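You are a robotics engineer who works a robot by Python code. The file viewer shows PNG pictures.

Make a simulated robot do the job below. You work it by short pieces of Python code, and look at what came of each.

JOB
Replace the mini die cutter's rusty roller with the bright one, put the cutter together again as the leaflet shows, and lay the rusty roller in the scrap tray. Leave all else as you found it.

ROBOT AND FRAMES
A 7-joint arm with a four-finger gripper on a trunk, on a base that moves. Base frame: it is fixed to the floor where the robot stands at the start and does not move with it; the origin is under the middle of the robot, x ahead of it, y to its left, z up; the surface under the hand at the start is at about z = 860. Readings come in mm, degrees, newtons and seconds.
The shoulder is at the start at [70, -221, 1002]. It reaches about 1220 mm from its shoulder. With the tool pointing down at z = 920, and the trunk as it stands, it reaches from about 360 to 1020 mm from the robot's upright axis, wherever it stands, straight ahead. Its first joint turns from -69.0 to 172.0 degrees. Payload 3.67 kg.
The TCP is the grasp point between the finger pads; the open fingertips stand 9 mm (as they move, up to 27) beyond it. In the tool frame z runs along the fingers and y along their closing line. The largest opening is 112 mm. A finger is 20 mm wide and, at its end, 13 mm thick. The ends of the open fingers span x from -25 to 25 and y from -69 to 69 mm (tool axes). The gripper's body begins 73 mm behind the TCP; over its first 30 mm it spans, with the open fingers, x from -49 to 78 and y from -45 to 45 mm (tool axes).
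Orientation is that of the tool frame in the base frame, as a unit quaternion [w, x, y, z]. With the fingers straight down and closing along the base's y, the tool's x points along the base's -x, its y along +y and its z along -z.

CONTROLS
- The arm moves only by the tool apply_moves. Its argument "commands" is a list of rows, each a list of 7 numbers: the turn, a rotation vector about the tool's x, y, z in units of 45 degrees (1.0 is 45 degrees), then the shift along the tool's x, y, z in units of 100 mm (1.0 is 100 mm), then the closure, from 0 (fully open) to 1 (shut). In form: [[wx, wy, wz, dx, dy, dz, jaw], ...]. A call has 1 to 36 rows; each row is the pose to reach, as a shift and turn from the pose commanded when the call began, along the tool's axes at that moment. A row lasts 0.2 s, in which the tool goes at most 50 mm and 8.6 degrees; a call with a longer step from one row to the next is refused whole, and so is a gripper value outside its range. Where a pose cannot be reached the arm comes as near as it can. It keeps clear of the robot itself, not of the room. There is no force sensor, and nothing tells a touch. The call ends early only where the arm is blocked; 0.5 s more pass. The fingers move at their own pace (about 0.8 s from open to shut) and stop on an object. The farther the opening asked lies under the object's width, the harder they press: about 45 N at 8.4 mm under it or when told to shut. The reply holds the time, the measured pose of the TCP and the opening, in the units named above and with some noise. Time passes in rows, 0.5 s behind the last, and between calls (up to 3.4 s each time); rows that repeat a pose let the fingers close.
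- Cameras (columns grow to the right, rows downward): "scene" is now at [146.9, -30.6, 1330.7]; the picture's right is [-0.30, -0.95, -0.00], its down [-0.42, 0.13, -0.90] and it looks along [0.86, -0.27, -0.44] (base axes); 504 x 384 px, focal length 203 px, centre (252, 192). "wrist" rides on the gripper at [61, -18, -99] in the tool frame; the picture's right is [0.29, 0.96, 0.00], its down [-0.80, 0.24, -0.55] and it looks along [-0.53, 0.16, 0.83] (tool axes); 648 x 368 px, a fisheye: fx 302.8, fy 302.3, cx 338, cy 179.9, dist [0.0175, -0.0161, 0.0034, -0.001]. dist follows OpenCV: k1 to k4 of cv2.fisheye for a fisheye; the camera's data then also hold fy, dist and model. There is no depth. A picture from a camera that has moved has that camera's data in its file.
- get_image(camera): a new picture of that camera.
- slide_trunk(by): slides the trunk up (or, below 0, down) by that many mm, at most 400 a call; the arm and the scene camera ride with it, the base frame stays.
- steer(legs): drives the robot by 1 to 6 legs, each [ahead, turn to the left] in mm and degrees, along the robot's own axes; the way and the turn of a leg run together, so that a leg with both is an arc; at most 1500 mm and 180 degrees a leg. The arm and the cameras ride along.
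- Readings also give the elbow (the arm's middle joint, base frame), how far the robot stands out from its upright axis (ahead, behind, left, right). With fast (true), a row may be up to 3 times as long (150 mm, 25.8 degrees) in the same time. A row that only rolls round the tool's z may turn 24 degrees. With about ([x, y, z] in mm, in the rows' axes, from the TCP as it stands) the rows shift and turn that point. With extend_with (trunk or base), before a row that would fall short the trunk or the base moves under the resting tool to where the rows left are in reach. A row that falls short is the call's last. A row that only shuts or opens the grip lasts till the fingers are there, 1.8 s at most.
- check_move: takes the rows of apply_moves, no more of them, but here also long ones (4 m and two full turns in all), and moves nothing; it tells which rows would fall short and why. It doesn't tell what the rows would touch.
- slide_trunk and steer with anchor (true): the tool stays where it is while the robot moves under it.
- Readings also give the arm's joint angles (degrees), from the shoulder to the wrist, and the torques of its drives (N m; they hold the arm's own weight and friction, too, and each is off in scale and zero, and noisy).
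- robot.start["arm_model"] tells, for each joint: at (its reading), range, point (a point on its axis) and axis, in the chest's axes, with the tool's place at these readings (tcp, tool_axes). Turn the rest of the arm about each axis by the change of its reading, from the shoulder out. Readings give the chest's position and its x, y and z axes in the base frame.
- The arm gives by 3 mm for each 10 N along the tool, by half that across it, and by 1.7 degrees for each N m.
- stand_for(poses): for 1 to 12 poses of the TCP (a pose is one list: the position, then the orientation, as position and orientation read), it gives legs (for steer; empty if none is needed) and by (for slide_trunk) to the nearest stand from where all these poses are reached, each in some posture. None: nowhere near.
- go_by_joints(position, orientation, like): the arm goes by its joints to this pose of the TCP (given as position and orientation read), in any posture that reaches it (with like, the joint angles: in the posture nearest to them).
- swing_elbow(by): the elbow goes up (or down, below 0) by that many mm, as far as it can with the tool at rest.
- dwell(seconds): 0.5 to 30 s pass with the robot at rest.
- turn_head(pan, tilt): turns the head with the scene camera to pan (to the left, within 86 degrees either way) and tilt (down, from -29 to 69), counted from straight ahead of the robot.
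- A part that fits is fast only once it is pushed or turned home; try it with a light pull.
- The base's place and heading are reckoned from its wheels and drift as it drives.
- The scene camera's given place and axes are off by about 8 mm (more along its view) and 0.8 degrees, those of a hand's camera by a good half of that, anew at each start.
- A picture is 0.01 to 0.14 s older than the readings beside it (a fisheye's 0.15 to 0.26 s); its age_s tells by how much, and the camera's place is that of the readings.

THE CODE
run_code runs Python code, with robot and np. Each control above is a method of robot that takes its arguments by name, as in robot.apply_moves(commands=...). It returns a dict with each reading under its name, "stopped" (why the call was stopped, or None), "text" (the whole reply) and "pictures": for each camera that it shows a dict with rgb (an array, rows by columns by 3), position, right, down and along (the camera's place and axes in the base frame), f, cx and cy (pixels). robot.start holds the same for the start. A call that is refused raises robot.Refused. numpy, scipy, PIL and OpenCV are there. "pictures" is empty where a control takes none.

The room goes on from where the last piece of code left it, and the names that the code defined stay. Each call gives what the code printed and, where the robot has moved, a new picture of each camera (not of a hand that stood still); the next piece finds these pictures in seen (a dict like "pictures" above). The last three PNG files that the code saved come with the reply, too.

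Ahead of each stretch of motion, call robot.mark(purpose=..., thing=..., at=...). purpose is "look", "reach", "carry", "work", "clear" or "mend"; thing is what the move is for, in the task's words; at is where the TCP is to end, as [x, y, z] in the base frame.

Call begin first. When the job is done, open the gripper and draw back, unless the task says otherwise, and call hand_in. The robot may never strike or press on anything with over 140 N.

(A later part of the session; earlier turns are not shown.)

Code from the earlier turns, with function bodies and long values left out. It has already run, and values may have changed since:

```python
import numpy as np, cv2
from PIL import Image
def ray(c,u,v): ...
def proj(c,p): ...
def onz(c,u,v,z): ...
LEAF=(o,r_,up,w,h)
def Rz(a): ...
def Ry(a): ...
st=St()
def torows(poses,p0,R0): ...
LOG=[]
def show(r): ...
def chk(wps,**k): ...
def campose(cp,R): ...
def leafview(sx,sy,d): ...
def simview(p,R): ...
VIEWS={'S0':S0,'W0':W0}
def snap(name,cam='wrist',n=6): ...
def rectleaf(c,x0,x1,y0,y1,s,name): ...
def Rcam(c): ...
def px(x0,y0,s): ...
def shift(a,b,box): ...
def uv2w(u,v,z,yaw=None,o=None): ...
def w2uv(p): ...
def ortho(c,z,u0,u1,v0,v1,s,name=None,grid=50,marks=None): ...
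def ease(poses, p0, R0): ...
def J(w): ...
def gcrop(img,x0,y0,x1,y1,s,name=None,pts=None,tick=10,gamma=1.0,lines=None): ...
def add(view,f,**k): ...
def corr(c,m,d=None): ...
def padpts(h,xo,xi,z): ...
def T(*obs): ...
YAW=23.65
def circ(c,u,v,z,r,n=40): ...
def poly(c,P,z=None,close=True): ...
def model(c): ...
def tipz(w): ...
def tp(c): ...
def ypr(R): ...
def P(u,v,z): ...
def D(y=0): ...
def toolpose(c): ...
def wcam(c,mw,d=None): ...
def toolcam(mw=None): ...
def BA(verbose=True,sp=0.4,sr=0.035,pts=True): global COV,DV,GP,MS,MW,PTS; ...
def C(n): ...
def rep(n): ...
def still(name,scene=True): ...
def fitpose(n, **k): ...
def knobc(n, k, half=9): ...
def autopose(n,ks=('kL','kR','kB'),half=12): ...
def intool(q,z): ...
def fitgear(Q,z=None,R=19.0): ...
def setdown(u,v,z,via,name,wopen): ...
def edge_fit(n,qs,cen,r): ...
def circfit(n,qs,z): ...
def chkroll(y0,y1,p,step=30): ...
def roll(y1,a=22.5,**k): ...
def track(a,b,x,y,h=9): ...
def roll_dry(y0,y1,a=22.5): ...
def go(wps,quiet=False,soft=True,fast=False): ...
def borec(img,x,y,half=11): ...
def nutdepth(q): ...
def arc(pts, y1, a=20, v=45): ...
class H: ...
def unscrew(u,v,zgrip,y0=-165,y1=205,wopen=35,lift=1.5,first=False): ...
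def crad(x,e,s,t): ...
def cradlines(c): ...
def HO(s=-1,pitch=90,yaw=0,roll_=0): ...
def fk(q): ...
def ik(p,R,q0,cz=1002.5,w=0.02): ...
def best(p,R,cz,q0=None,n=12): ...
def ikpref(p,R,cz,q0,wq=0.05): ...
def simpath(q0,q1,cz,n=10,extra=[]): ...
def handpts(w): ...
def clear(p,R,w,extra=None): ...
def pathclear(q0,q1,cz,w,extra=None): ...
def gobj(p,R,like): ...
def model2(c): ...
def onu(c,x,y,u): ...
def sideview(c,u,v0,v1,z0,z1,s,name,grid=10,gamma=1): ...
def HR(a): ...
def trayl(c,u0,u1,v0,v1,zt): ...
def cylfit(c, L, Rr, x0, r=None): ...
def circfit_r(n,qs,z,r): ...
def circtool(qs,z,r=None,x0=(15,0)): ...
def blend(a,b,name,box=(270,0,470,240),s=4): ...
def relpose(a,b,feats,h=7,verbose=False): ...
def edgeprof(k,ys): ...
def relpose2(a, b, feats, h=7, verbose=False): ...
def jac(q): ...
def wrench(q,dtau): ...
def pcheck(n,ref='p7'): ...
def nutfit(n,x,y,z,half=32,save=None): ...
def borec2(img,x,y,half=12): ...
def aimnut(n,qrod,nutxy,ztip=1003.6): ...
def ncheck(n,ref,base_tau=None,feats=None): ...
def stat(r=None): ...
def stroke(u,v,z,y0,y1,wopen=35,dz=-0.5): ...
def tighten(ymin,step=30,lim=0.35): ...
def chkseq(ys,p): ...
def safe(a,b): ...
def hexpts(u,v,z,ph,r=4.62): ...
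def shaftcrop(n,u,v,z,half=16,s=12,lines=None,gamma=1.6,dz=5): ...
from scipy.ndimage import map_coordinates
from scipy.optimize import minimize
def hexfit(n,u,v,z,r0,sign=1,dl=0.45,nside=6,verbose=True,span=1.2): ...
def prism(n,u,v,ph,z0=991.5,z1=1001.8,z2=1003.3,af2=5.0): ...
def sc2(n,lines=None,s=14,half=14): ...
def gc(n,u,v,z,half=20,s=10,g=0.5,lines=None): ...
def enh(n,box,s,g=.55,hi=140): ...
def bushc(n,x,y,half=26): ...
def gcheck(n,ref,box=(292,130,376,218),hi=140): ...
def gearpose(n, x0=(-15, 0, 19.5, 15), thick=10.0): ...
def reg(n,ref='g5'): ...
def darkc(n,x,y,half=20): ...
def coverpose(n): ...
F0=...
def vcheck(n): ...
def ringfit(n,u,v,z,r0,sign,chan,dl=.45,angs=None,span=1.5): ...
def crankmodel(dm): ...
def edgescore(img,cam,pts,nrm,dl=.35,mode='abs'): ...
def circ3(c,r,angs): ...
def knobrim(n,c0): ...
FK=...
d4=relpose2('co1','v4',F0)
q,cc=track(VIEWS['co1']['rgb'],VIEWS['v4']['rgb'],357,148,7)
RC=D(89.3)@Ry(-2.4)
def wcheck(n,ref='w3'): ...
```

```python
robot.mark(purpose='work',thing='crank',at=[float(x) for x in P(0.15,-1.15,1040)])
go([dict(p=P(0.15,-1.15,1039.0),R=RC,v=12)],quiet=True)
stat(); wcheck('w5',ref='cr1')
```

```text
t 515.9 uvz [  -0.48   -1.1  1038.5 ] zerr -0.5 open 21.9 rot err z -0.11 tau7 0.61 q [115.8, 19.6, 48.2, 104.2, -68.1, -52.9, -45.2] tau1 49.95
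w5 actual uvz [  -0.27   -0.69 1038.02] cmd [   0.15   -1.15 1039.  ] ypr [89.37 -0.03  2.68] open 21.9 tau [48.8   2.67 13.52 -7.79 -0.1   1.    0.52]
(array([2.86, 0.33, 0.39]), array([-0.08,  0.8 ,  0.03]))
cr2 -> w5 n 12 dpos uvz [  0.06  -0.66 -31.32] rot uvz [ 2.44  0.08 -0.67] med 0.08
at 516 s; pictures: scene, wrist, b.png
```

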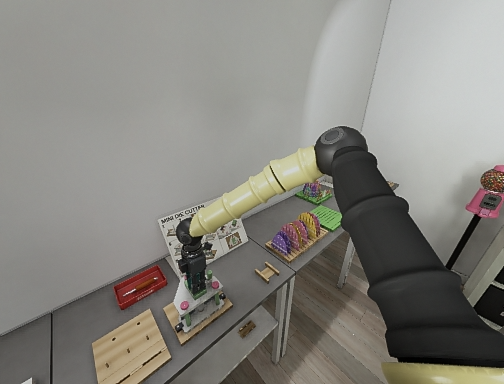

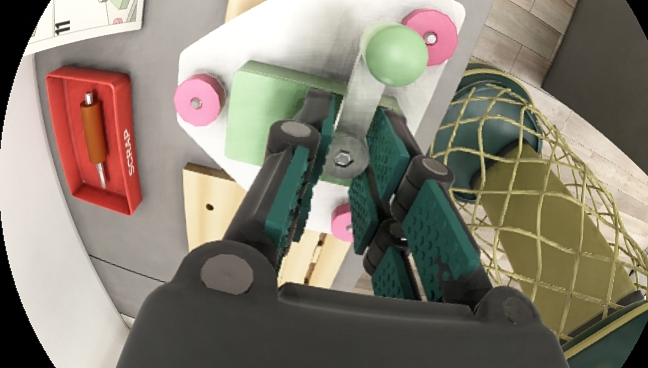

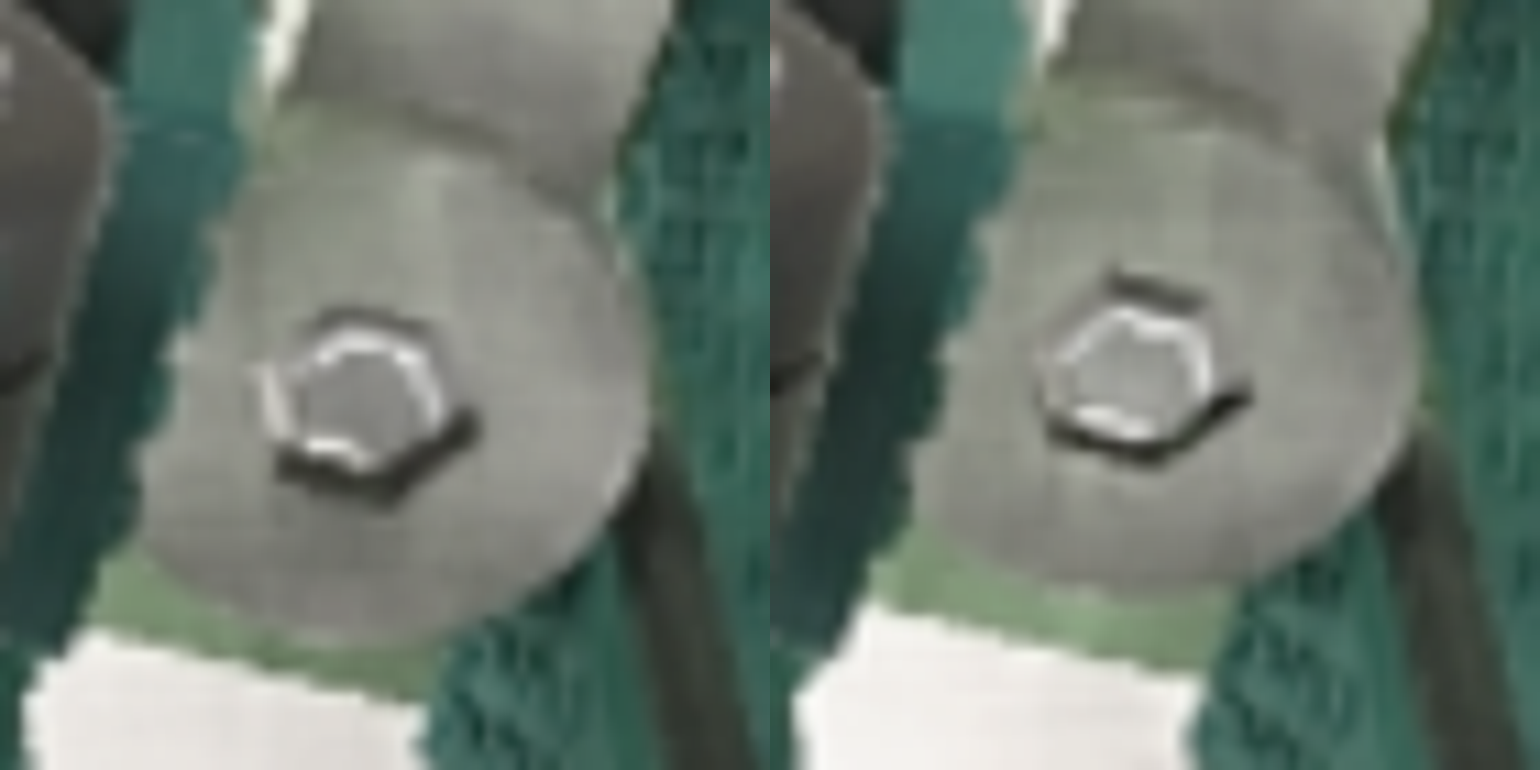

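```python
go([dict(p=P(0.15,-1.15,1033.0),R=RC,v=12)],quiet=True)
stat(); wcheck('w6',ref='w5')
```

```text
t 517.0 uvz [   0.96   -0.31 1036.7 ] zerr 3.7 open 21.9 rot err z 0.05 tau7 0.52 q [115.4, 19.5, 48.5, 104.0, -68.7, -53.3, -44.6] tau1 42.52
w6 actual uvz [   0.95   -0.45 1036.67] cmd [   0.15   -1.15 1033.  ] ypr [89.24  0.07  2.21] open 21.9 tau [43.03  2.69  9.83 -7.02 -0.2   1.14  0.5 ]
(array([2.35, 1.59, 9.57]), array([-0.47,  0.86,  0.  ]))
cr2 -> w6 n 11 dpos uvz [  0.72   0.07 -32.71] rot uvz [ 2.06  0.06 -0.74] med 0.09
at 518 s; pictures: scene, wrist, b.png
```

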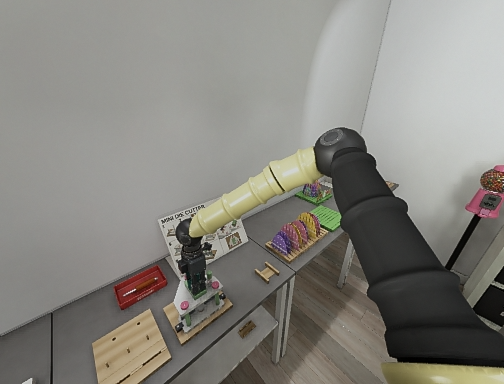

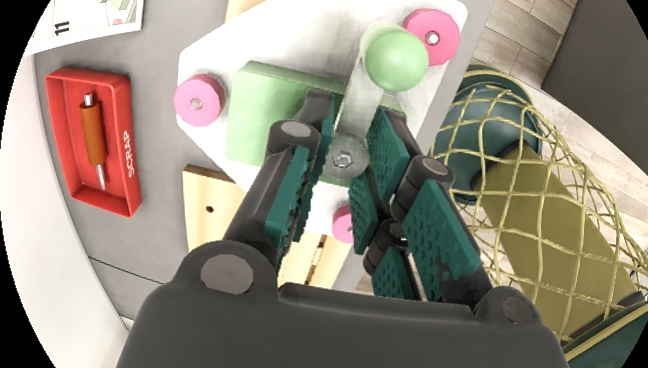

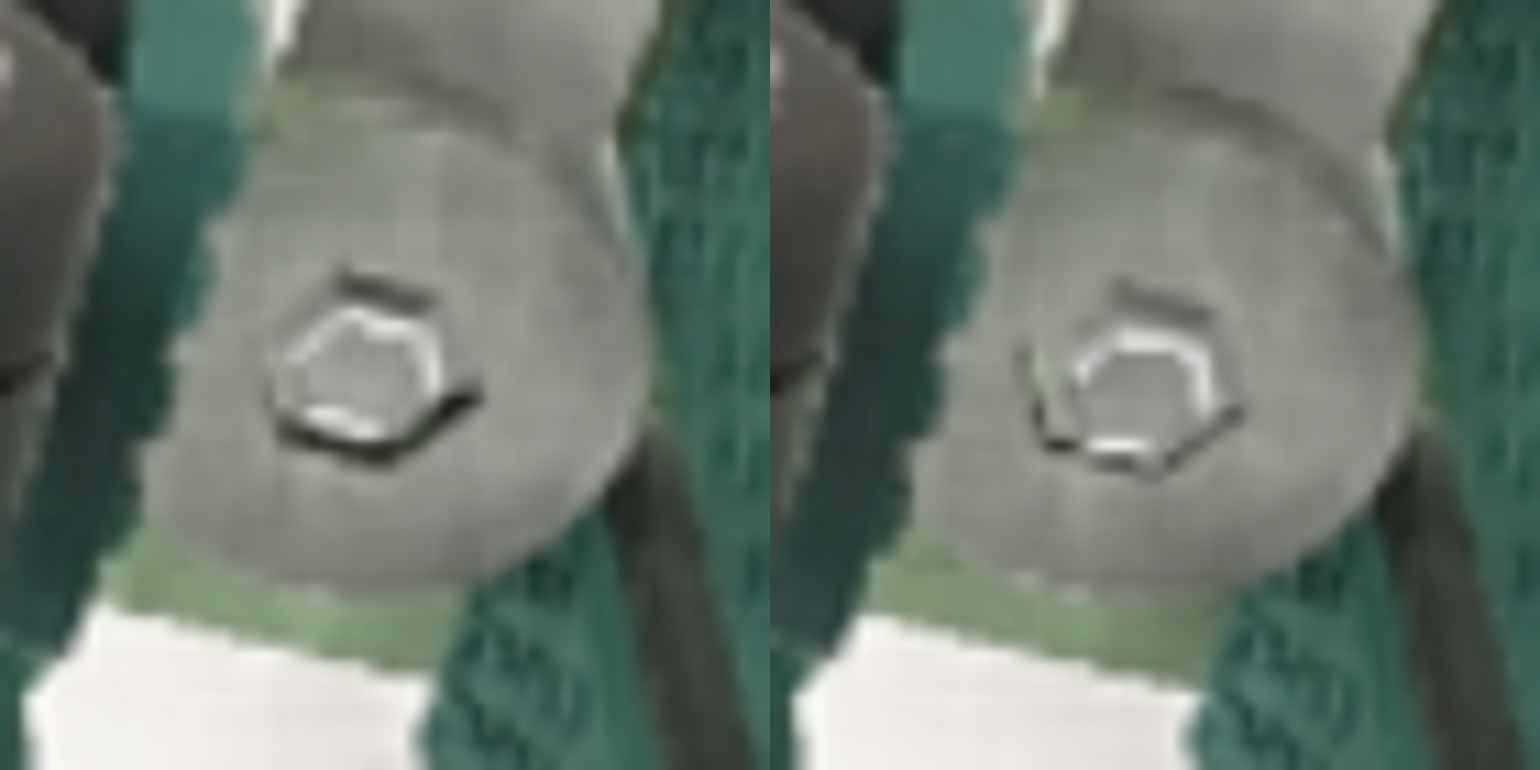

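```python
go([dict(p=P(0.0,-1.3,1028.5),R=RC,v=12)],quiet=True)
stat(); wcheck('w7',ref='w6')
```

```text
t 518.0 uvz [   0.9    -0.18 1036.5 ] zerr 8.0 open 21.9 rot err z 0.05 tau7 0.43 q [115.3, 19.4, 48.4, 103.9, -68.6, -53.3, -44.7] tau1 34.53
w7 actual uvz [   0.89   -0.39 1036.6 ] cmd [   0.    -1.3 1028.5] ypr [89.24  0.1   2.23] open 21.9 tau [36.03  0.68  6.19 -5.23 -0.11  1.47  0.48]
(array([ 1.41, -0.1 , 20.82]), array([-0.5 ,  0.79, -0.02]))
cr2 -> w7 n 11 dpos uvz [  0.66   0.1  -32.81] rot uvz [ 2.07  0.02 -0.76] med 0.09
at 519 s; pictures: scene, wrist, b.png
```

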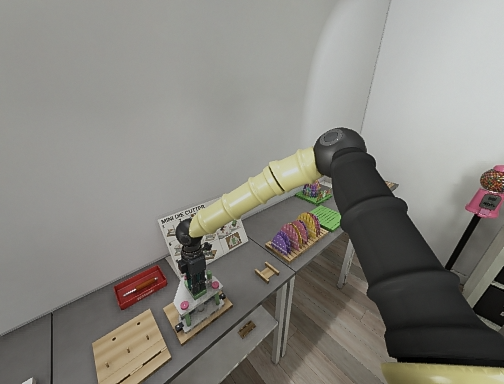

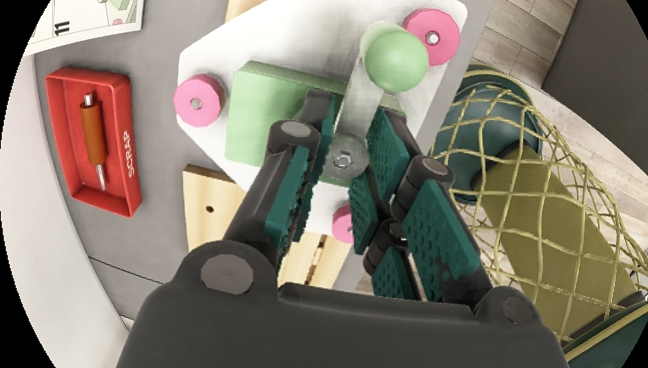

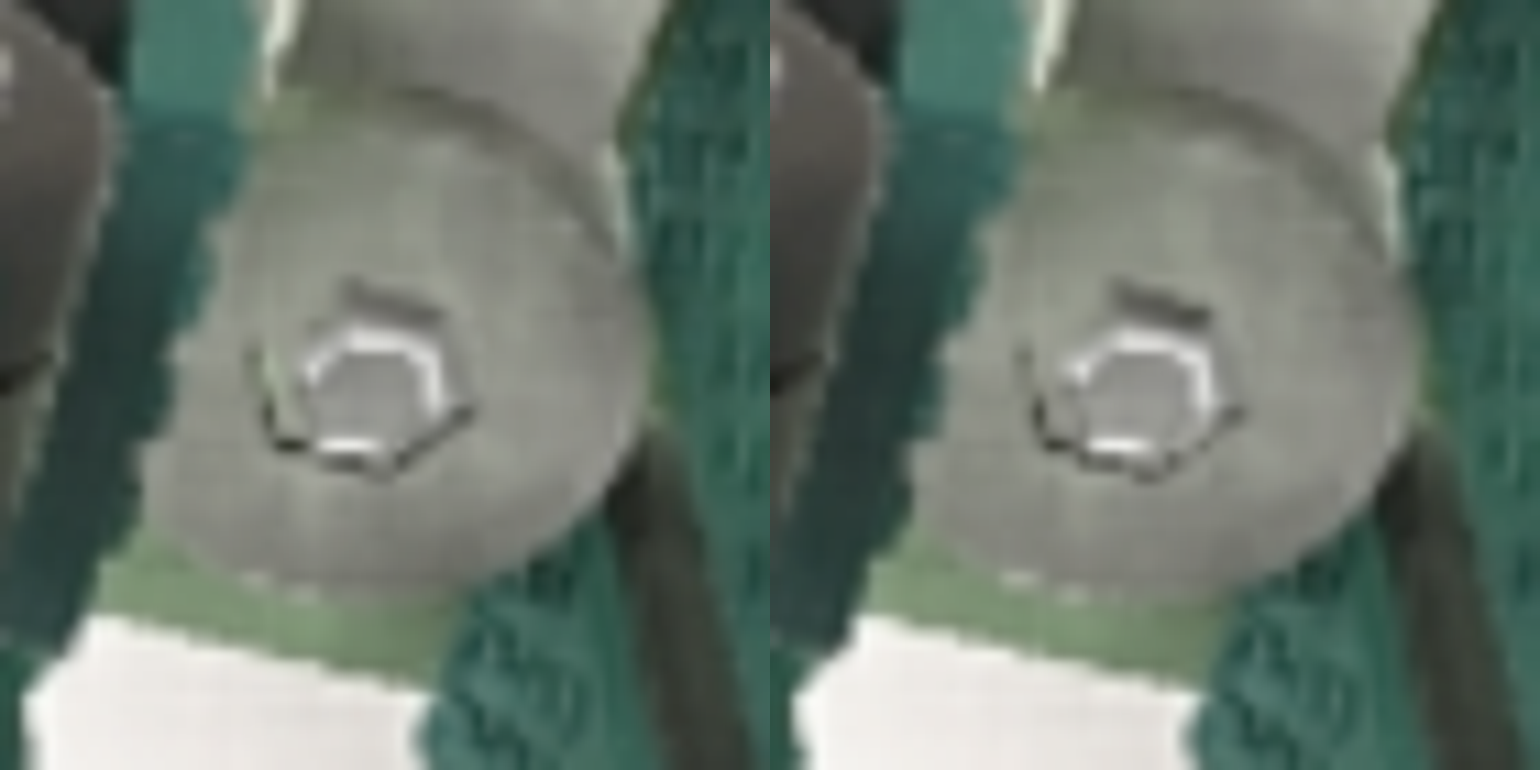

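```python
go([dict(p=P(0.3,-1.0,1038.8),R=RC,v=18)],quiet=True)
stat(); wcheck('w8',ref='w7')
```

```text
t 519.0 uvz [   1.2    -1.51 1038.  ] zerr -0.8 open 21.9 rot err z 0.05 tau7 0.54 q [115.5, 19.6, 48.4, 104.1, -68.3, -53.1, -45.1] tau1 49.4
w8 actual uvz [   0.95   -0.49 1038.84] cmd [   0.3   -1.  1038.8] ypr [89.41 -0.05  2.59] open 21.9 tau [48.87  2.46 14.33 -8.15  0.01  0.89  0.52]
(array([ 1.29, -0.4 , -0.31]), array([0.05, 0.27, 0.  ]))
cr2 -> w8 n 11 dpos uvz [  0.54  -0.1  -31.8 ] rot uvz [ 2.49  0.06 -0.68] med 0.1
at 520 s; pictures: scene, wrist, b.png
```

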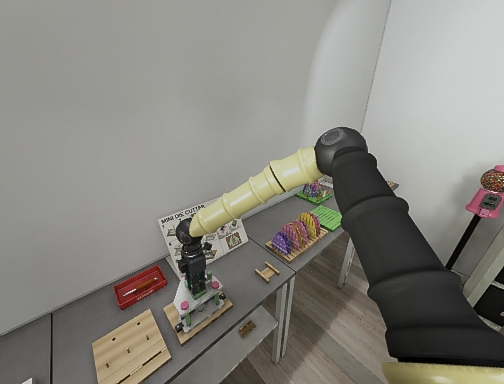

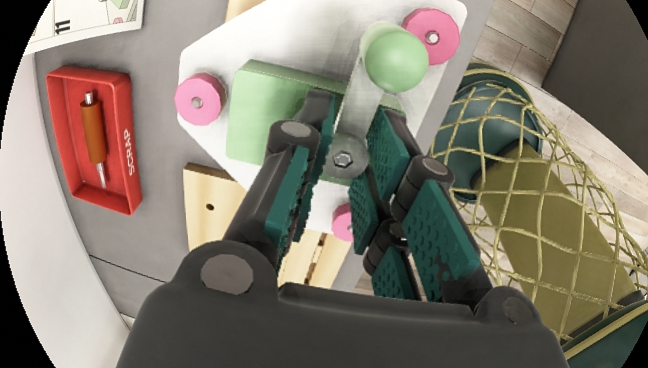

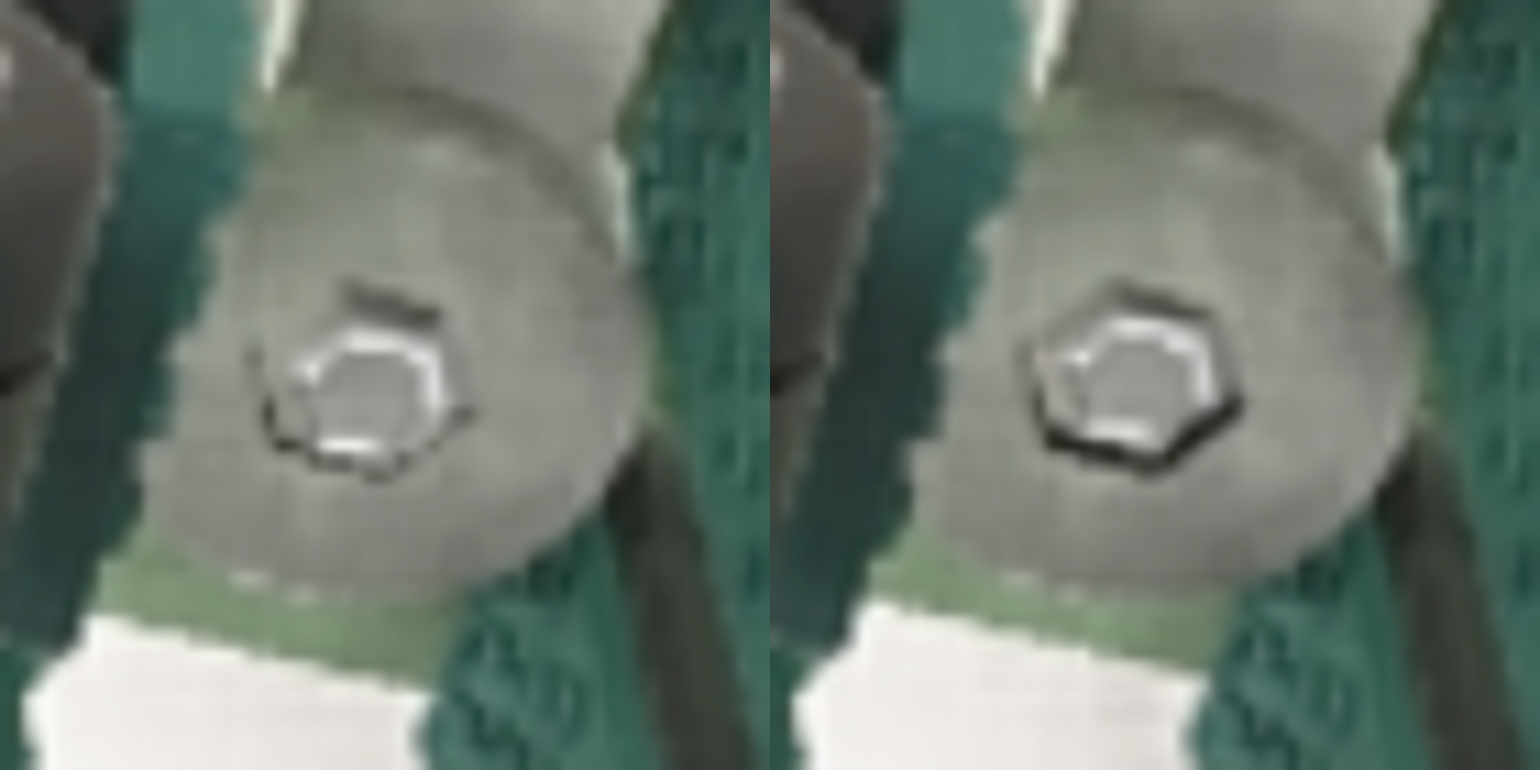

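```python
print(list(VIEWS.keys())[:30])
for i,(p,R,j,r) in enumerate(LOG[:14]):
    print(i,r['clock'],w2uv(p),'meas',w2uv(r['position']),'j',round(j,2),'open',r['opening'],r['joint torques'])
```

```text
['S0', 'W0', 'W1', 'W2', 'W3', 'W3b', 'W3c', 'A1', 'A1s', 'A2', 'A2s', 'cr0', 'cr0s', 'cr1', 'cr1s', 'cr2', 'cr2s', 'cr3', 'cr3s', 'cr4', 'co0', 'co0s', 'tmp', 'co1', 'co1s', 'co2', 'co2s', 'co3', 'co3s', 'co4']
0 1.1 [  -7.53    7.99 1175.  ] meas [  -7.73    7.53 1173.6 ] j 0.0 open 112.1 [32.2, 11.3, -0.4, -19.22, -0.23, 0.93, 0.59]
1 3.0 [ 180.39 -113.51 1082.92] meas [ 181.56 -113.9  1083.6 ] j 0.0 open 112.1 [44.17, 6.54, 1.99, -19.39, -0.2, 1.59, 0.55]
2 4.6 [ 227.75 -300.91 1074.84] meas [ 226.54 -299.86 1075.2 ] j 0.0 open 112.1 [52.91, 0.16, 4.73, -18.72, -0.14, 1.7, 0.47]
3 8.4 [   6.56 -117.82 1160.  ] meas [   6.98 -118.67 1159.5 ] j 0.0 open 112.1 [40.14, -0.88, 9.18, -17.07, -0.02, 0.78, 0.55]
4 10.2 [  -7.17    2.1  1125.  ] meas [  -6.97    1.53 1124.7 ] j 0.38 open 69.9 [38.0, 5.38, 8.63, -17.48, -0.02, 0.77, 0.49]
5 12.4 [  -0.    -0.6 1038.5] meas [   0.42   -1.28 1037.6 ] j 0.61 open 43.8 [40.93, 5.02, 9.41, -16.07, -0.11, 0.86, 0.48]
6 14.2 [  -0.7   -0.3 1038.7] meas [   0.38   -1.37 1038.6 ] j 0.91 open 21.4 [40.7, 5.0, 9.69, -16.87, -0.01, 0.79, 0.54]
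7 15.9 [  -0.7   -0.3 1072. ] meas [  -1.07   -0.95 1070.7 ] j 0.91 open 21.4 [39.24, 4.44, 8.44, -16.94, -0.13, 0.75, 0.49]
8 19.5 [ 145. -265.  890.] meas [ 144.48 -265.12  889.3 ] j 0.91 open 21.4 [56.16, -0.32, 9.83, -14.88, 0.01, 0.95, 0.48]
9 20.7 [ 145. -265.  890.] meas [ 144.58 -265.39  888.9 ] j 0.59 open 46.5 [57.02, -0.77, 9.66, -14.77, -0.03, 0.85, 0.53]
10 21.6 [ 143. -262.  955.] meas [ 143.74 -262.83  954.9 ] j 0.59 open 46.5 [55.32, -1.29, 9.28, -15.52, 0.05, 0.81, 0.49]
11 24.7 [  16.7   -0.  1080. ] meas [  17.18   -0.65 1079.5 ] j 0.36 open 72.5 [37.41, 10.26, 2.31, -19.08, -0.02, 0.76, 0.5]
12 26.5 [  16.2    0.3 1019.3] meas [  17.14   -1.5  1020.  ] j 0.36 open 72.5 [38.6, 11.27, 2.17, -17.79, 0.03, 0.77, 0.56]
13 27.2 [  16.2    0.3 1019.3] meas [  17.23   -1.54 1020.1 ] j 0.65 open 50.3 [38.21, 10.66, 1.9, -17.77, -0.2, 0.67, 0.52]
at 520 s; pictures: none, as the robot has not moved
```

```python
ims=[np.array(gcrop(VIEWS[k]['rgb'],310,125,380,195,7,gamma=.8)) for k in ('cr0','cr1','cr2','w5','w7','w8')]
Image.fromarray(np.concatenate([np.concatenate(ims[:3],1),np.concatenate(ims[3:],1)],0)).save('a.png')
for k in ('cr0','cr1','w5','w7','w8'):
    try: relpose2('cr2',k,FK)
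    except Exception as e: print(k,e)
ims=[np.array(gcrop(VIEWS[k]['rgb'],290,10,470,200,3,gamma=.9)) for k in ('cr0','cr1','cr2','w5','w7','w8')]
Image.fromarray(np.concatenate([np.concatenate(ims[:3],1),np.concatenate(ims[3:],1)],0)).save('b.png')
```

```text
cr2 -> cr0 n 10 dpos uvz [  1.39  -0.2  -32.7 ] rot uvz [-0.09 -0.02  0.  ] med 0.06
cr2 -> cr1 n 12 dpos uvz [  0.49   0.25 -32.45] rot uvz [-0.03 -0.01  0.01] med 0.15
cr2 -> w5 n 12 dpos uvz [  0.06  -0.66 -31.32] rot uvz [ 2.44  0.08 -0.67] med 0.08
cr2 -> w7 n 11 dpos uvz [  0.66   0.1  -32.81] rot uvz [ 2.07  0.02 -0.76] med 0.09
cr2 -> w8 n 11 dpos uvz [  0.54  -0.1  -31.8 ] rot uvz [ 2.49  0.06 -0.68] med 0.1
at 520 s; pictures: a.png, b.png
```

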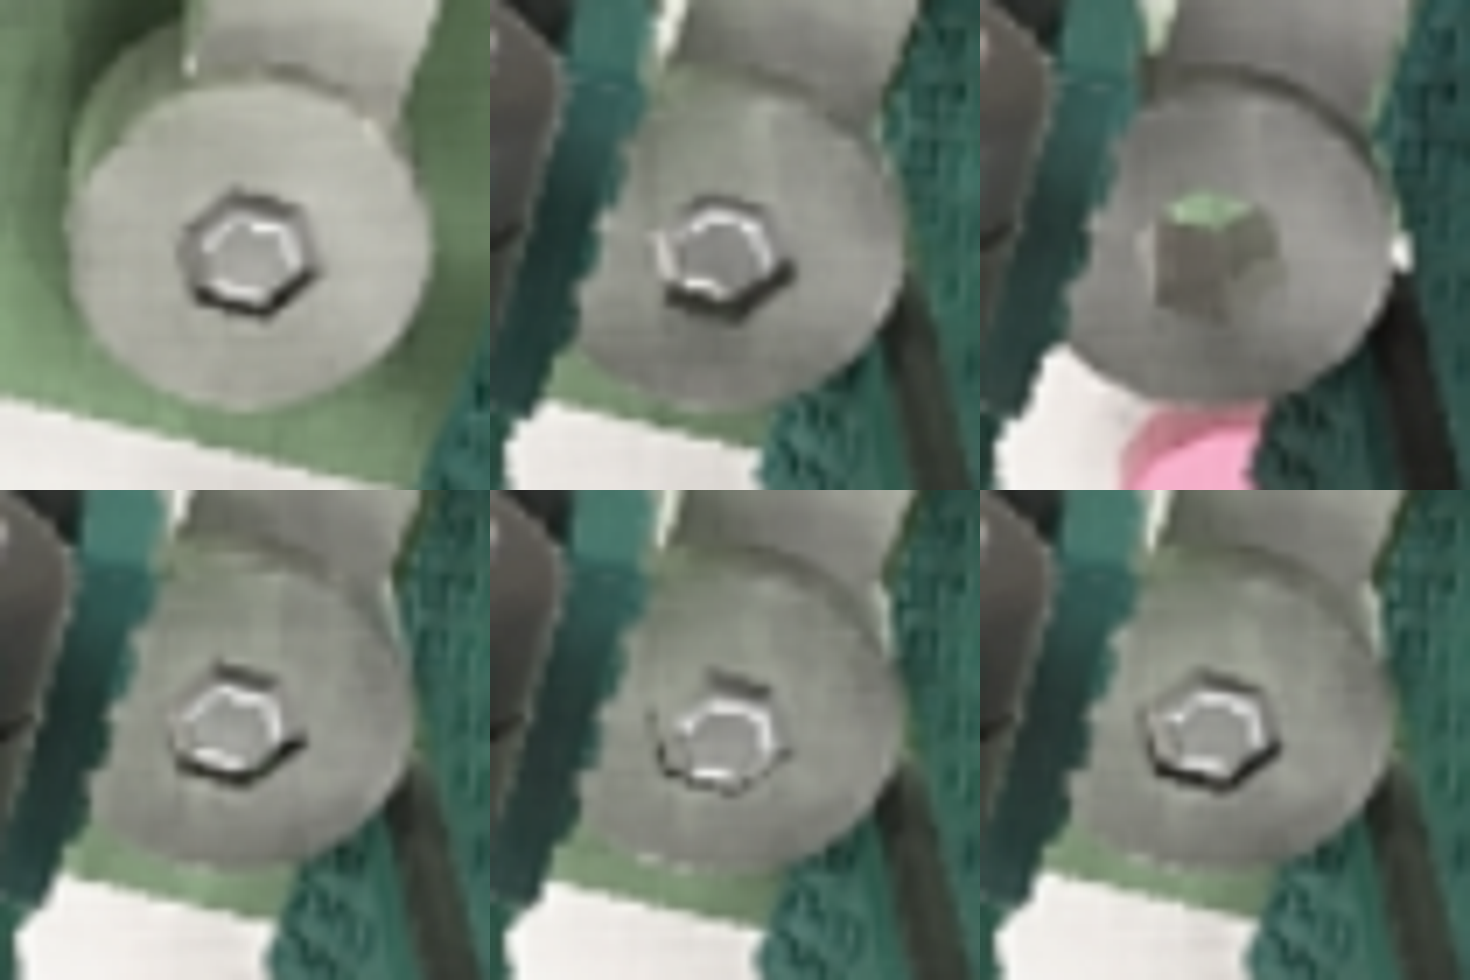

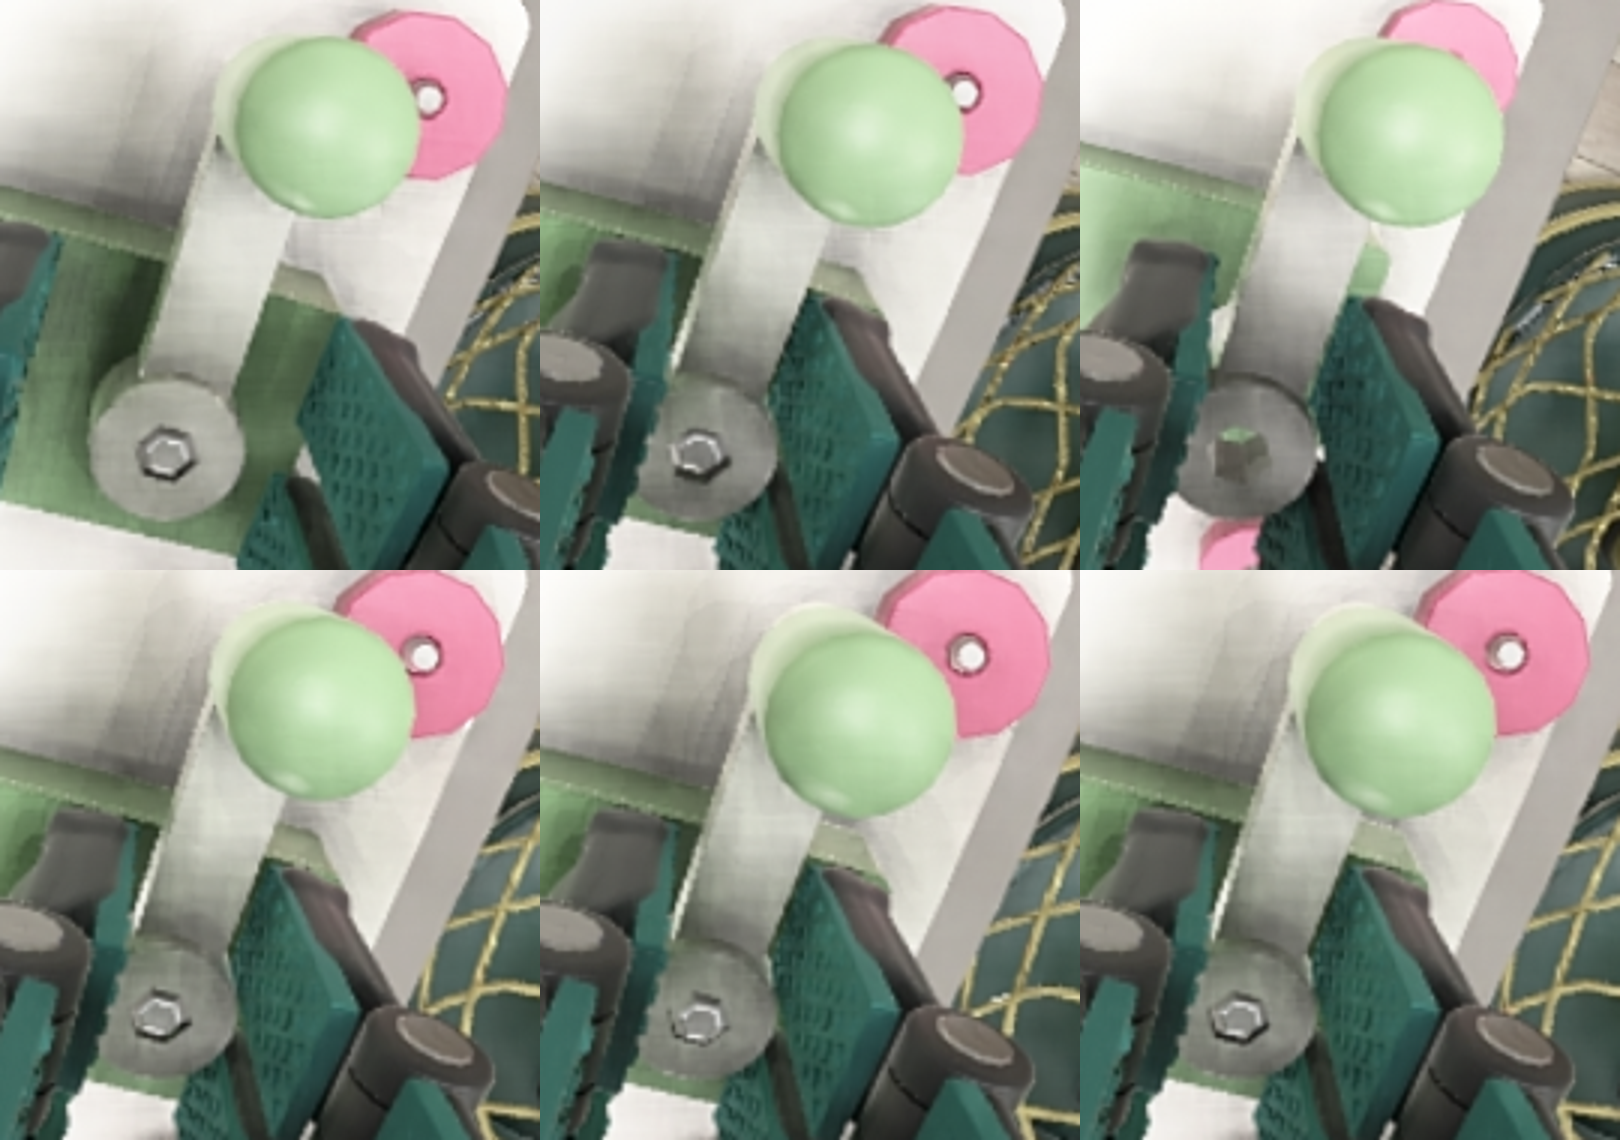

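```python
def camrel(n):
    d=relpose2('cr2',n,FK); return wcam(VIEWS[n],MW,d)
def kfit(n,c,px0):
    im=VIEWS[n]['rgb'].astype(float); g=(im[...,1]-0.5*(im[...,0]+im[...,2]))/(im.mean(2)+10)*200
    r0=ray(c,*px0); r0=r0/np.linalg.norm(r0)
    e1=np.cross(r0,[0,0,1.]); e1/=np.linalg.norm(e1); e2=np.cross(r0,e1)
    A=np.radians(np.arange(0,360,5))
    def sc(x):
        o=[]
        for dl in(-.004,.004):
            W=c['position']+100*(r0+np.outer(x[0]+(x[2]+dl)*np.cos(A),e1)+np.outer(x[1]+(x[2]+dl)*np.sin(A),e2))
            q=proj(c,W); o.append(map_coordinates(g,[q[:,1],q[:,0]],order=1,mode='nearest'))
        e=o[0]-o[1]; return -np.mean(np.sign(e)*np.sqrt(np.abs(e)))
    x0=min([[a,b,r] for a in np.linspace(-.012,.012,7) for b in np.linspace(-.012,.012,7) for r in (.095,.1,.105)],key=sc)
    s=minimize(sc,x0,method='Nelder-Mead',options=dict(initial_simplex=np.r_[[x0],np.array(x0)+np.eye(3)*.002],xatol=1e-5,fatol=1e-4))
    dr=r0+s.x[0]*e1+s.x[1]*e2; return dr/np.linalg.norm(dr),s.x[2]
CR={}
for n,px0 in (('cr0',(399,52)),('cr1',(400,55)),('w5',(397,56)),('w6',(396,61)),('w7',(396,61)),('w8',(396,61))):
    c=camrel(n); CR[n]=c; dr,ar=kfit(n,c,px0)
    out=[]
    for Rk in (11,12):
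        X=c['position']+dr*Rk/np.sin(np.arctan(ar)); out.append(np.round(w2uv(X),2))
    # intersect with v=-55 plane
    a=np.array(w2uv(c['position'])); b=np.array(w2uv(c['position']+1000*dr)); 
    t=(-50-a[1])/(b[1]-a[1])
    print(n,'ang r',round(ar,4),out,'cam',a,'dir',np.round((b-a)/1000,4))
```

```text
cr2 -> cr0 n 10 dpos uvz [  1.39  -0.2  -32.7 ] rot uvz [-0.09 -0.02  0.  ] med 0.06
cr0 ang r 0.0989 [array([  -3.21,  -55.46, 1033.79]), array([  -5.56,  -54.53, 1023.95])] cam [  22.63  -65.68 1142.05] dir [-0.23  0.09 -0.97]
cr2 -> cr1 n 12 dpos uvz [  0.49   0.25 -32.45] rot uvz [-0.03 -0.01  0.01] med 0.15
cr1 ang r 0.0999 [array([  -4.45,  -54.3 , 1035.26]), array([  -6.84,  -53.3 , 1025.54])] cam [  21.78  -65.35 1142.21] dir [-0.24  0.1  -0.97]
cr2 -> w5 n 12 dpos uvz [  0.06  -0.66 -31.32] rot uvz [ 2.44  0.08 -0.67] med 0.08
w5 ang r 0.1008 [array([  -4.28,  -54.45, 1034.91]), array([  -6.55,  -52.96, 1025.32])] cam [  20.7   -70.92 1140.44] dir [-0.23  0.15 -0.96]
cr2 -> w6 n 11 dpos uvz [  0.72   0.07 -32.71] rot uvz [ 2.06  0.06 -0.74] med 0.09
w6 ang r 0.1024 [array([  -3.8 ,  -52.42, 1035.86]), array([  -6.08,  -50.87, 1026.44])] cam [  21.25  -69.54 1139.51] dir [-0.23  0.16 -0.96]
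cr2 -> w7 n 11 dpos uvz [  0.66   0.1  -32.81] rot uvz [ 2.07  0.02 -0.76] med 0.09
w7 ang r 0.1025 [array([  -3.88,  -52.25, 1035.94]), array([  -6.15,  -50.68, 1026.53])] cam [  21.1   -69.54 1139.41] dir [-0.23  0.16 -0.96]
cr2 -> w8 n 11 dpos uvz [  0.54  -0.1  -31.8 ] rot uvz [ 2.49  0.06 -0.68] med 0.1
w8 ang r 0.1025 [array([  -3.94,  -52.42, 1036.54]), array([  -6.22,  -50.79, 1027.15])] cam [  21.13  -70.44 1139.91] dir [-0.23  0.17 -0.96]
at 520 s; pictures: none, as the robot has not moved
```

```python
for k in ('W1','W2','W3','W3b','W3c'): print(k,VIEWS[k]['rgb'].shape)
Image.fromarray(np.concatenate([np.clip(VIEWS[k]['rgb'],0,255).astype(np.uint8) for k in ('W1','W2','W3')],0)).resize((1296,2208),Image.LANCZOS).save('a.png')
```

```text
W1 (368, 648, 3)
W2 (368, 648, 3)
W3 (368, 648, 3)
W3b (368, 648, 3)
W3c (368, 648, 3)
at 520 s; pictures: none, as the robot has not moved
```

```python
o,r_,up,w,h=LEAF; print(LEAF)
for k,nm in (('W2','a.png'),('W3','b.png')):
    c=VIEWS[k]
    try: c=C(k)
    except Exception as e: print('C fail',e)
    c=dict(c); c['rgb']=np.clip(VIEWS[k]['rgb'],0,255).astype(np.uint8)
    print(k,[np.round(proj(c,o+a*r_+b*up)) for a,b in ((0,0),(w,0),(0,h),(w,h))])
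    Image.fromarray(c['rgb']).resize((1620,920),Image.LANCZOS).save(nm)
```

```text
(array([898.61,  85.02, 864.  ]), array([ 0.46, -0.89,  0.  ]), array([0.43, 0.22, 0.88]), np.float64(440.15203490261695), np.float64(312.1409941985556))
W2 [array([470.,  27.]), array([102.,   0.]), array([422., 330.]), array([ 59., 243.])]
W3 [array([613.,  65.]), array([221., -35.]), array([576., 331.]), array([161., 291.])]
at 520 s; pictures: a.png, b.png
```

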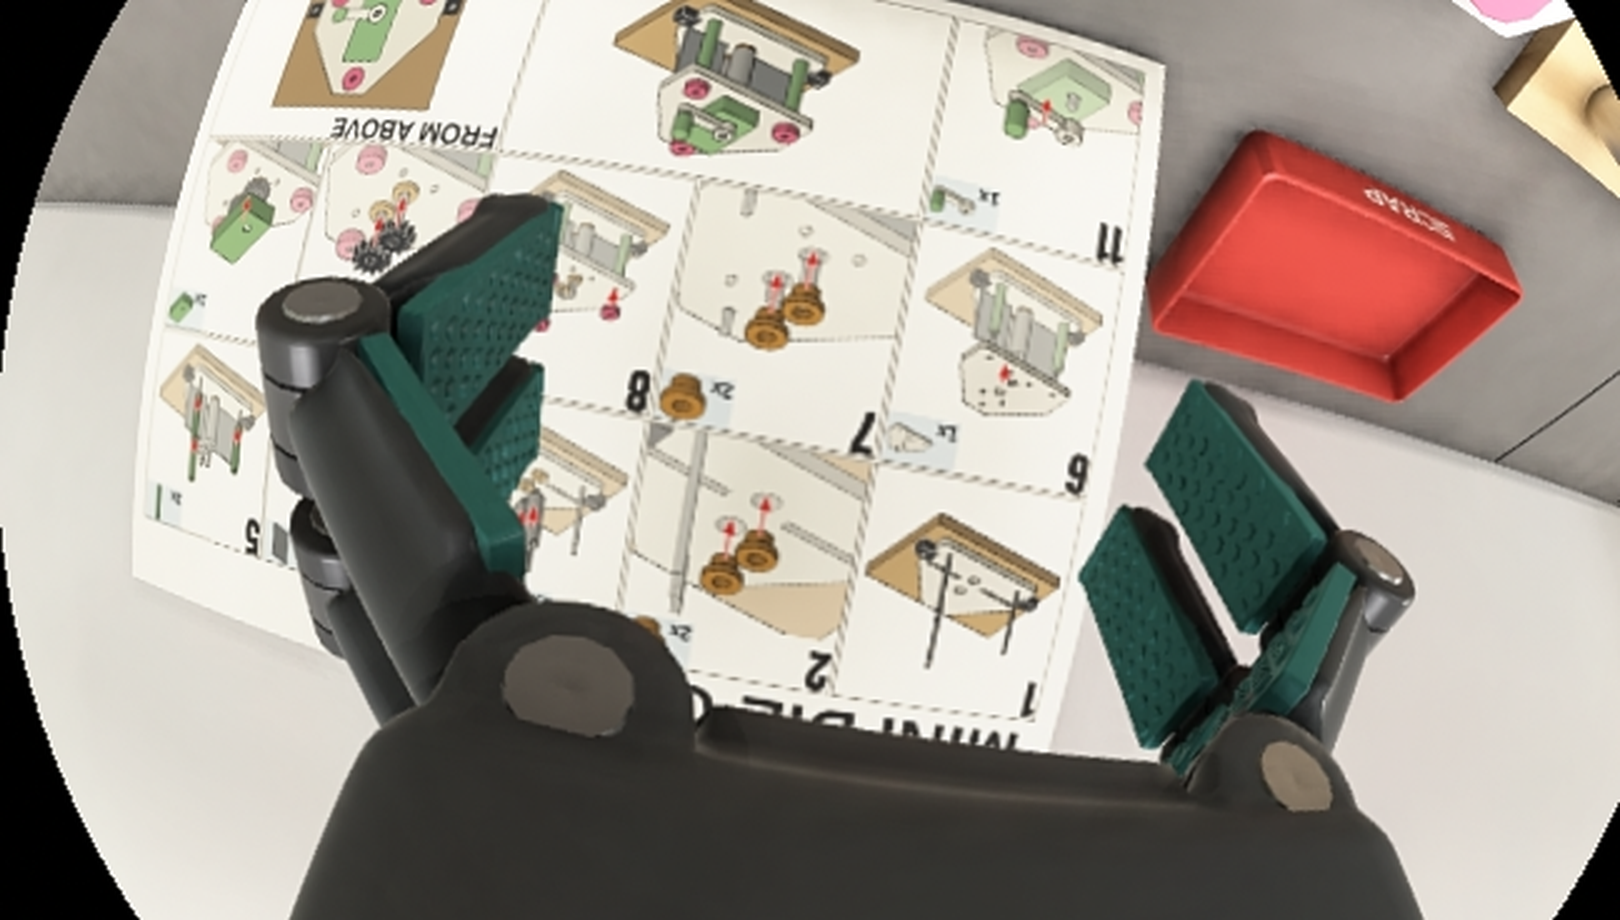

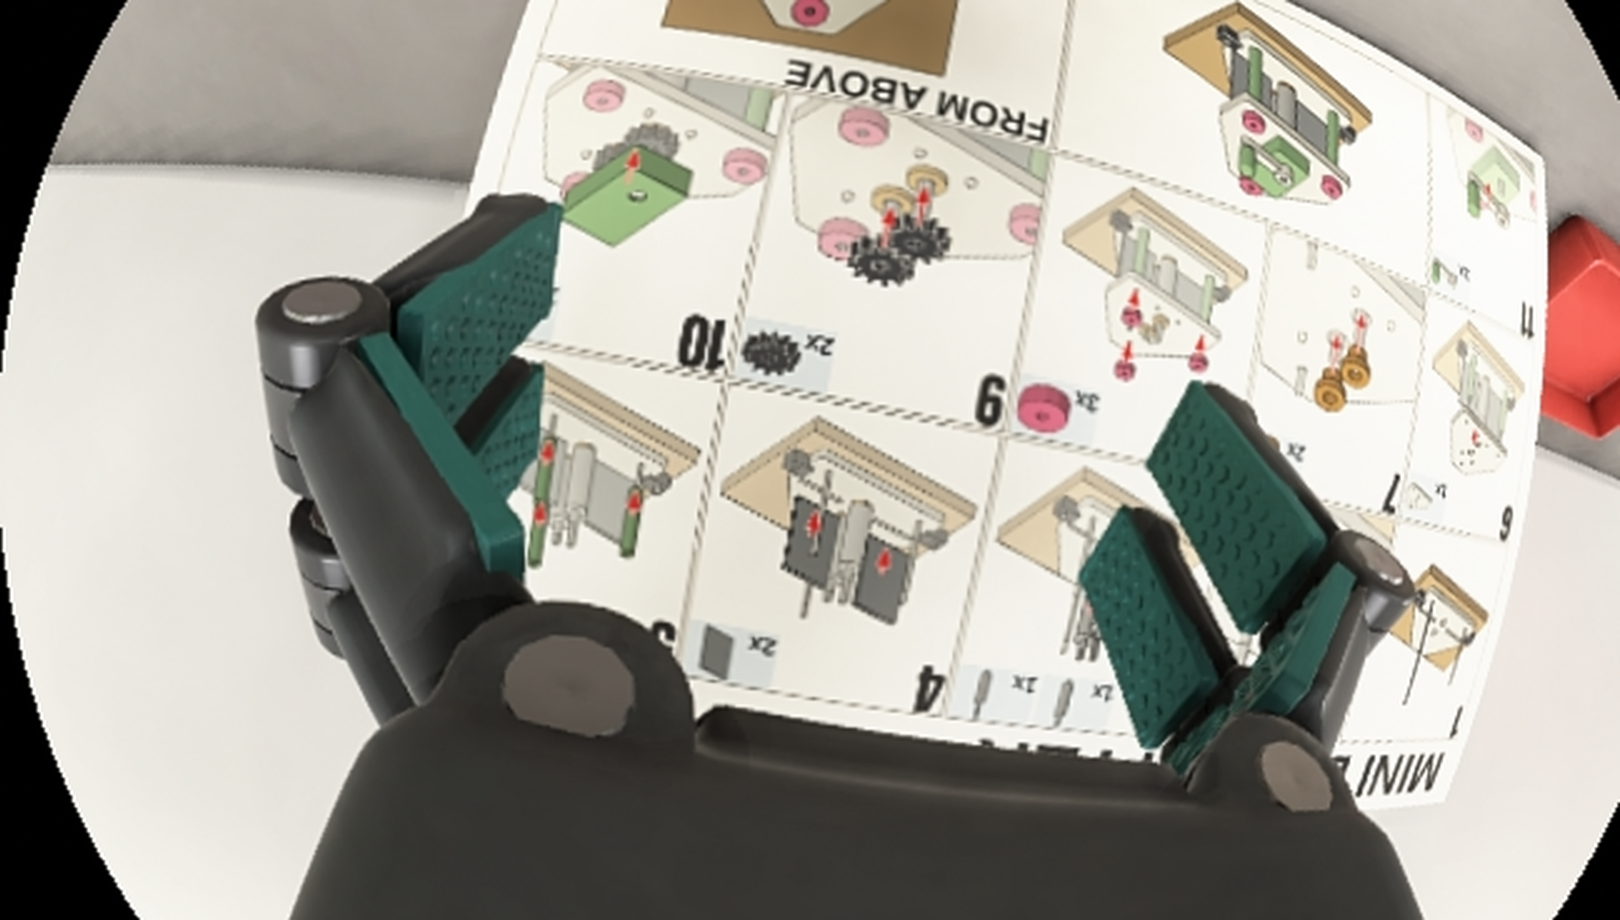

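```python
go([dict(p=P(0.3,-1.0,1040.9),R=RC,v=10)],quiet=True)
stat(); wcheck('w9',ref='w8')
c=camrel('w9'); dr,ar=kfit('w9',c,(396,61)); print(ar,np.round(w2uv(c['position']+dr*11/np.sin(np.arctan(ar))),2))
```

```text
t 520.0 uvz [   0.24   -1.2  1040.9 ] zerr 0.0 open 21.9 rot err z 0.15 tau7 0.47 q [115.7, 19.7, 48.5, 104.2, -68.1, -53.2, -45.1] tau1 48.44
w9 actual uvz [   0.21   -1.33 1040.71] cmd [   0.3   -1.  1040.9] ypr [89.28  0.09  2.71] open 21.9 tau [48.27  2.81 13.89 -7.94 -0.06  0.97  0.53]
(array([2.1 , 0.12, 0.63]), array([-0.07,  0.57,  0.03]))
cr2 -> w9 n 11 dpos uvz [  0.64  -0.05 -29.65] rot uvz [ 2.48  0.07 -0.68] med 0.05
cr2 -> w9 n 11 dpos uvz [  0.64  -0.05 -29.65] rot uvz [ 2.48  0.07 -0.68] med 0.05
0.10263785244427187 [  -3.77  -52.44 1038.83]
at 521 s; pictures: scene, wrist, b.png
```

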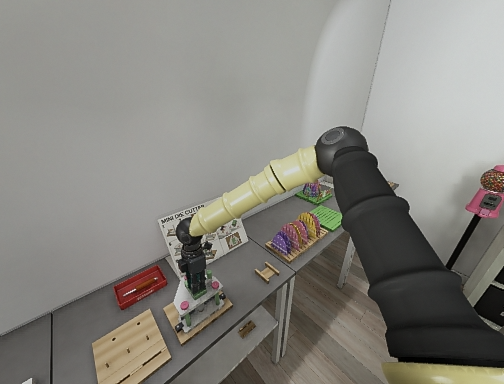

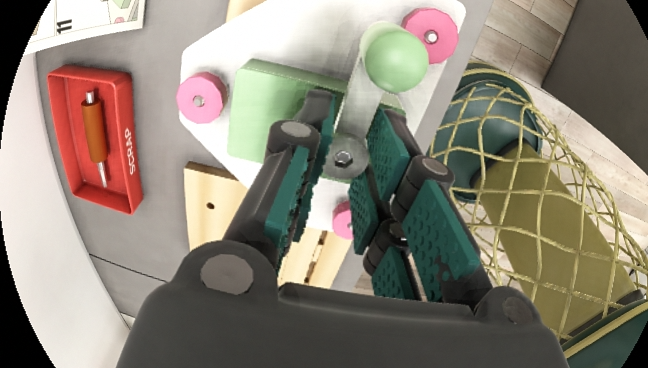

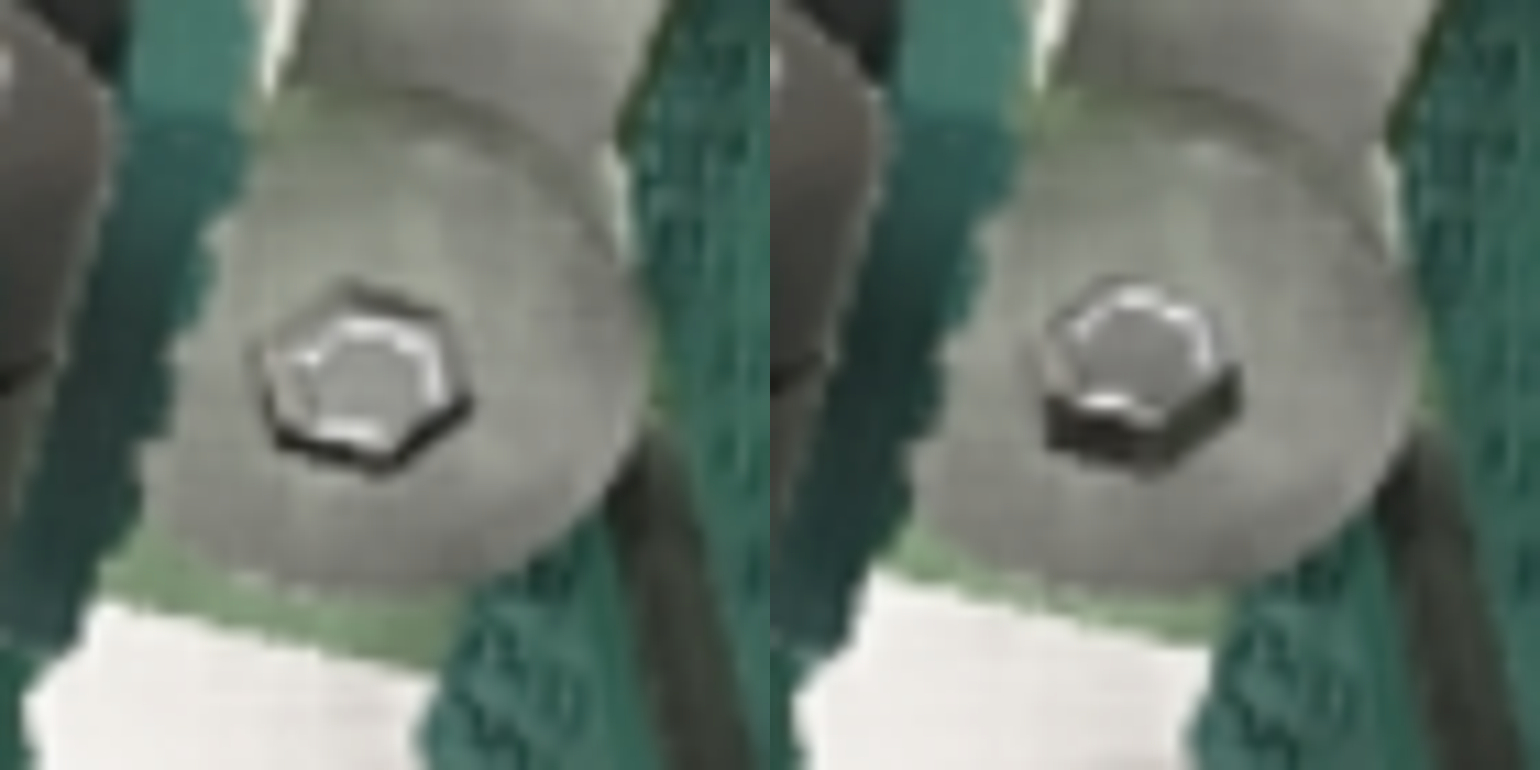

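```python
try: print(tipz(21.9))
except Exception as e: print(e)
def dif(a,b):
    A=VIEWS[a]['rgb'].astype(float); B=VIEWS[b]['rgb'].astype(float)
    g1=A.mean(2); g2=B.mean(2)*g1[60:260,270:420].mean()/B.mean(2)[60:260,270:420].mean()
    im=np.stack([g1,g2,g2],2); im=(np.clip(im/255,0,1)**.6*255).astype(np.uint8)
    return cv2.resize(im[10:280,260:460],None,fx=4,fy=4,interpolation=cv2.INTER_CUBIC)
Image.fromarray(np.concatenate([dif('w5','w7'),dif('cr0','cr1')],1)).save('a.png')
ims=[]
for k in ('A1','A2'):
    c=C(k); q=proj(c,P(0,-28,1025)); x,y=int(q[0]),int(q[1]); print(k,w2uv(c['position']),q)
    ims.append(np.array(gcrop(VIEWS[k]['rgb'],x-60,max(y-60,0),x+60,max(y-60,0)+120,7,gamma=1)))
Image.fromarray(np.concatenate(ims,1)).save('b.png')
ims=[]
for k in ('cr3','cr4','w0','w1'):
    ims.append(np.array(gcrop(VIEWS[k]['rgb'],290,10,470,200,4,gamma=.9)))
Image.fromarray(np.concatenate([np.concatenate(ims[:2],1),np.concatenate(ims[2:],1)],0)).save('c.png')
```

```text
27.218768773890964
A1 [  28.45 -182.71 1263.45] [319.53 179.01]
A2 [  15.44  -63.44 1228.32] [343.21  58.87]
at 521 s; pictures: a.png, b.png, c.png
```

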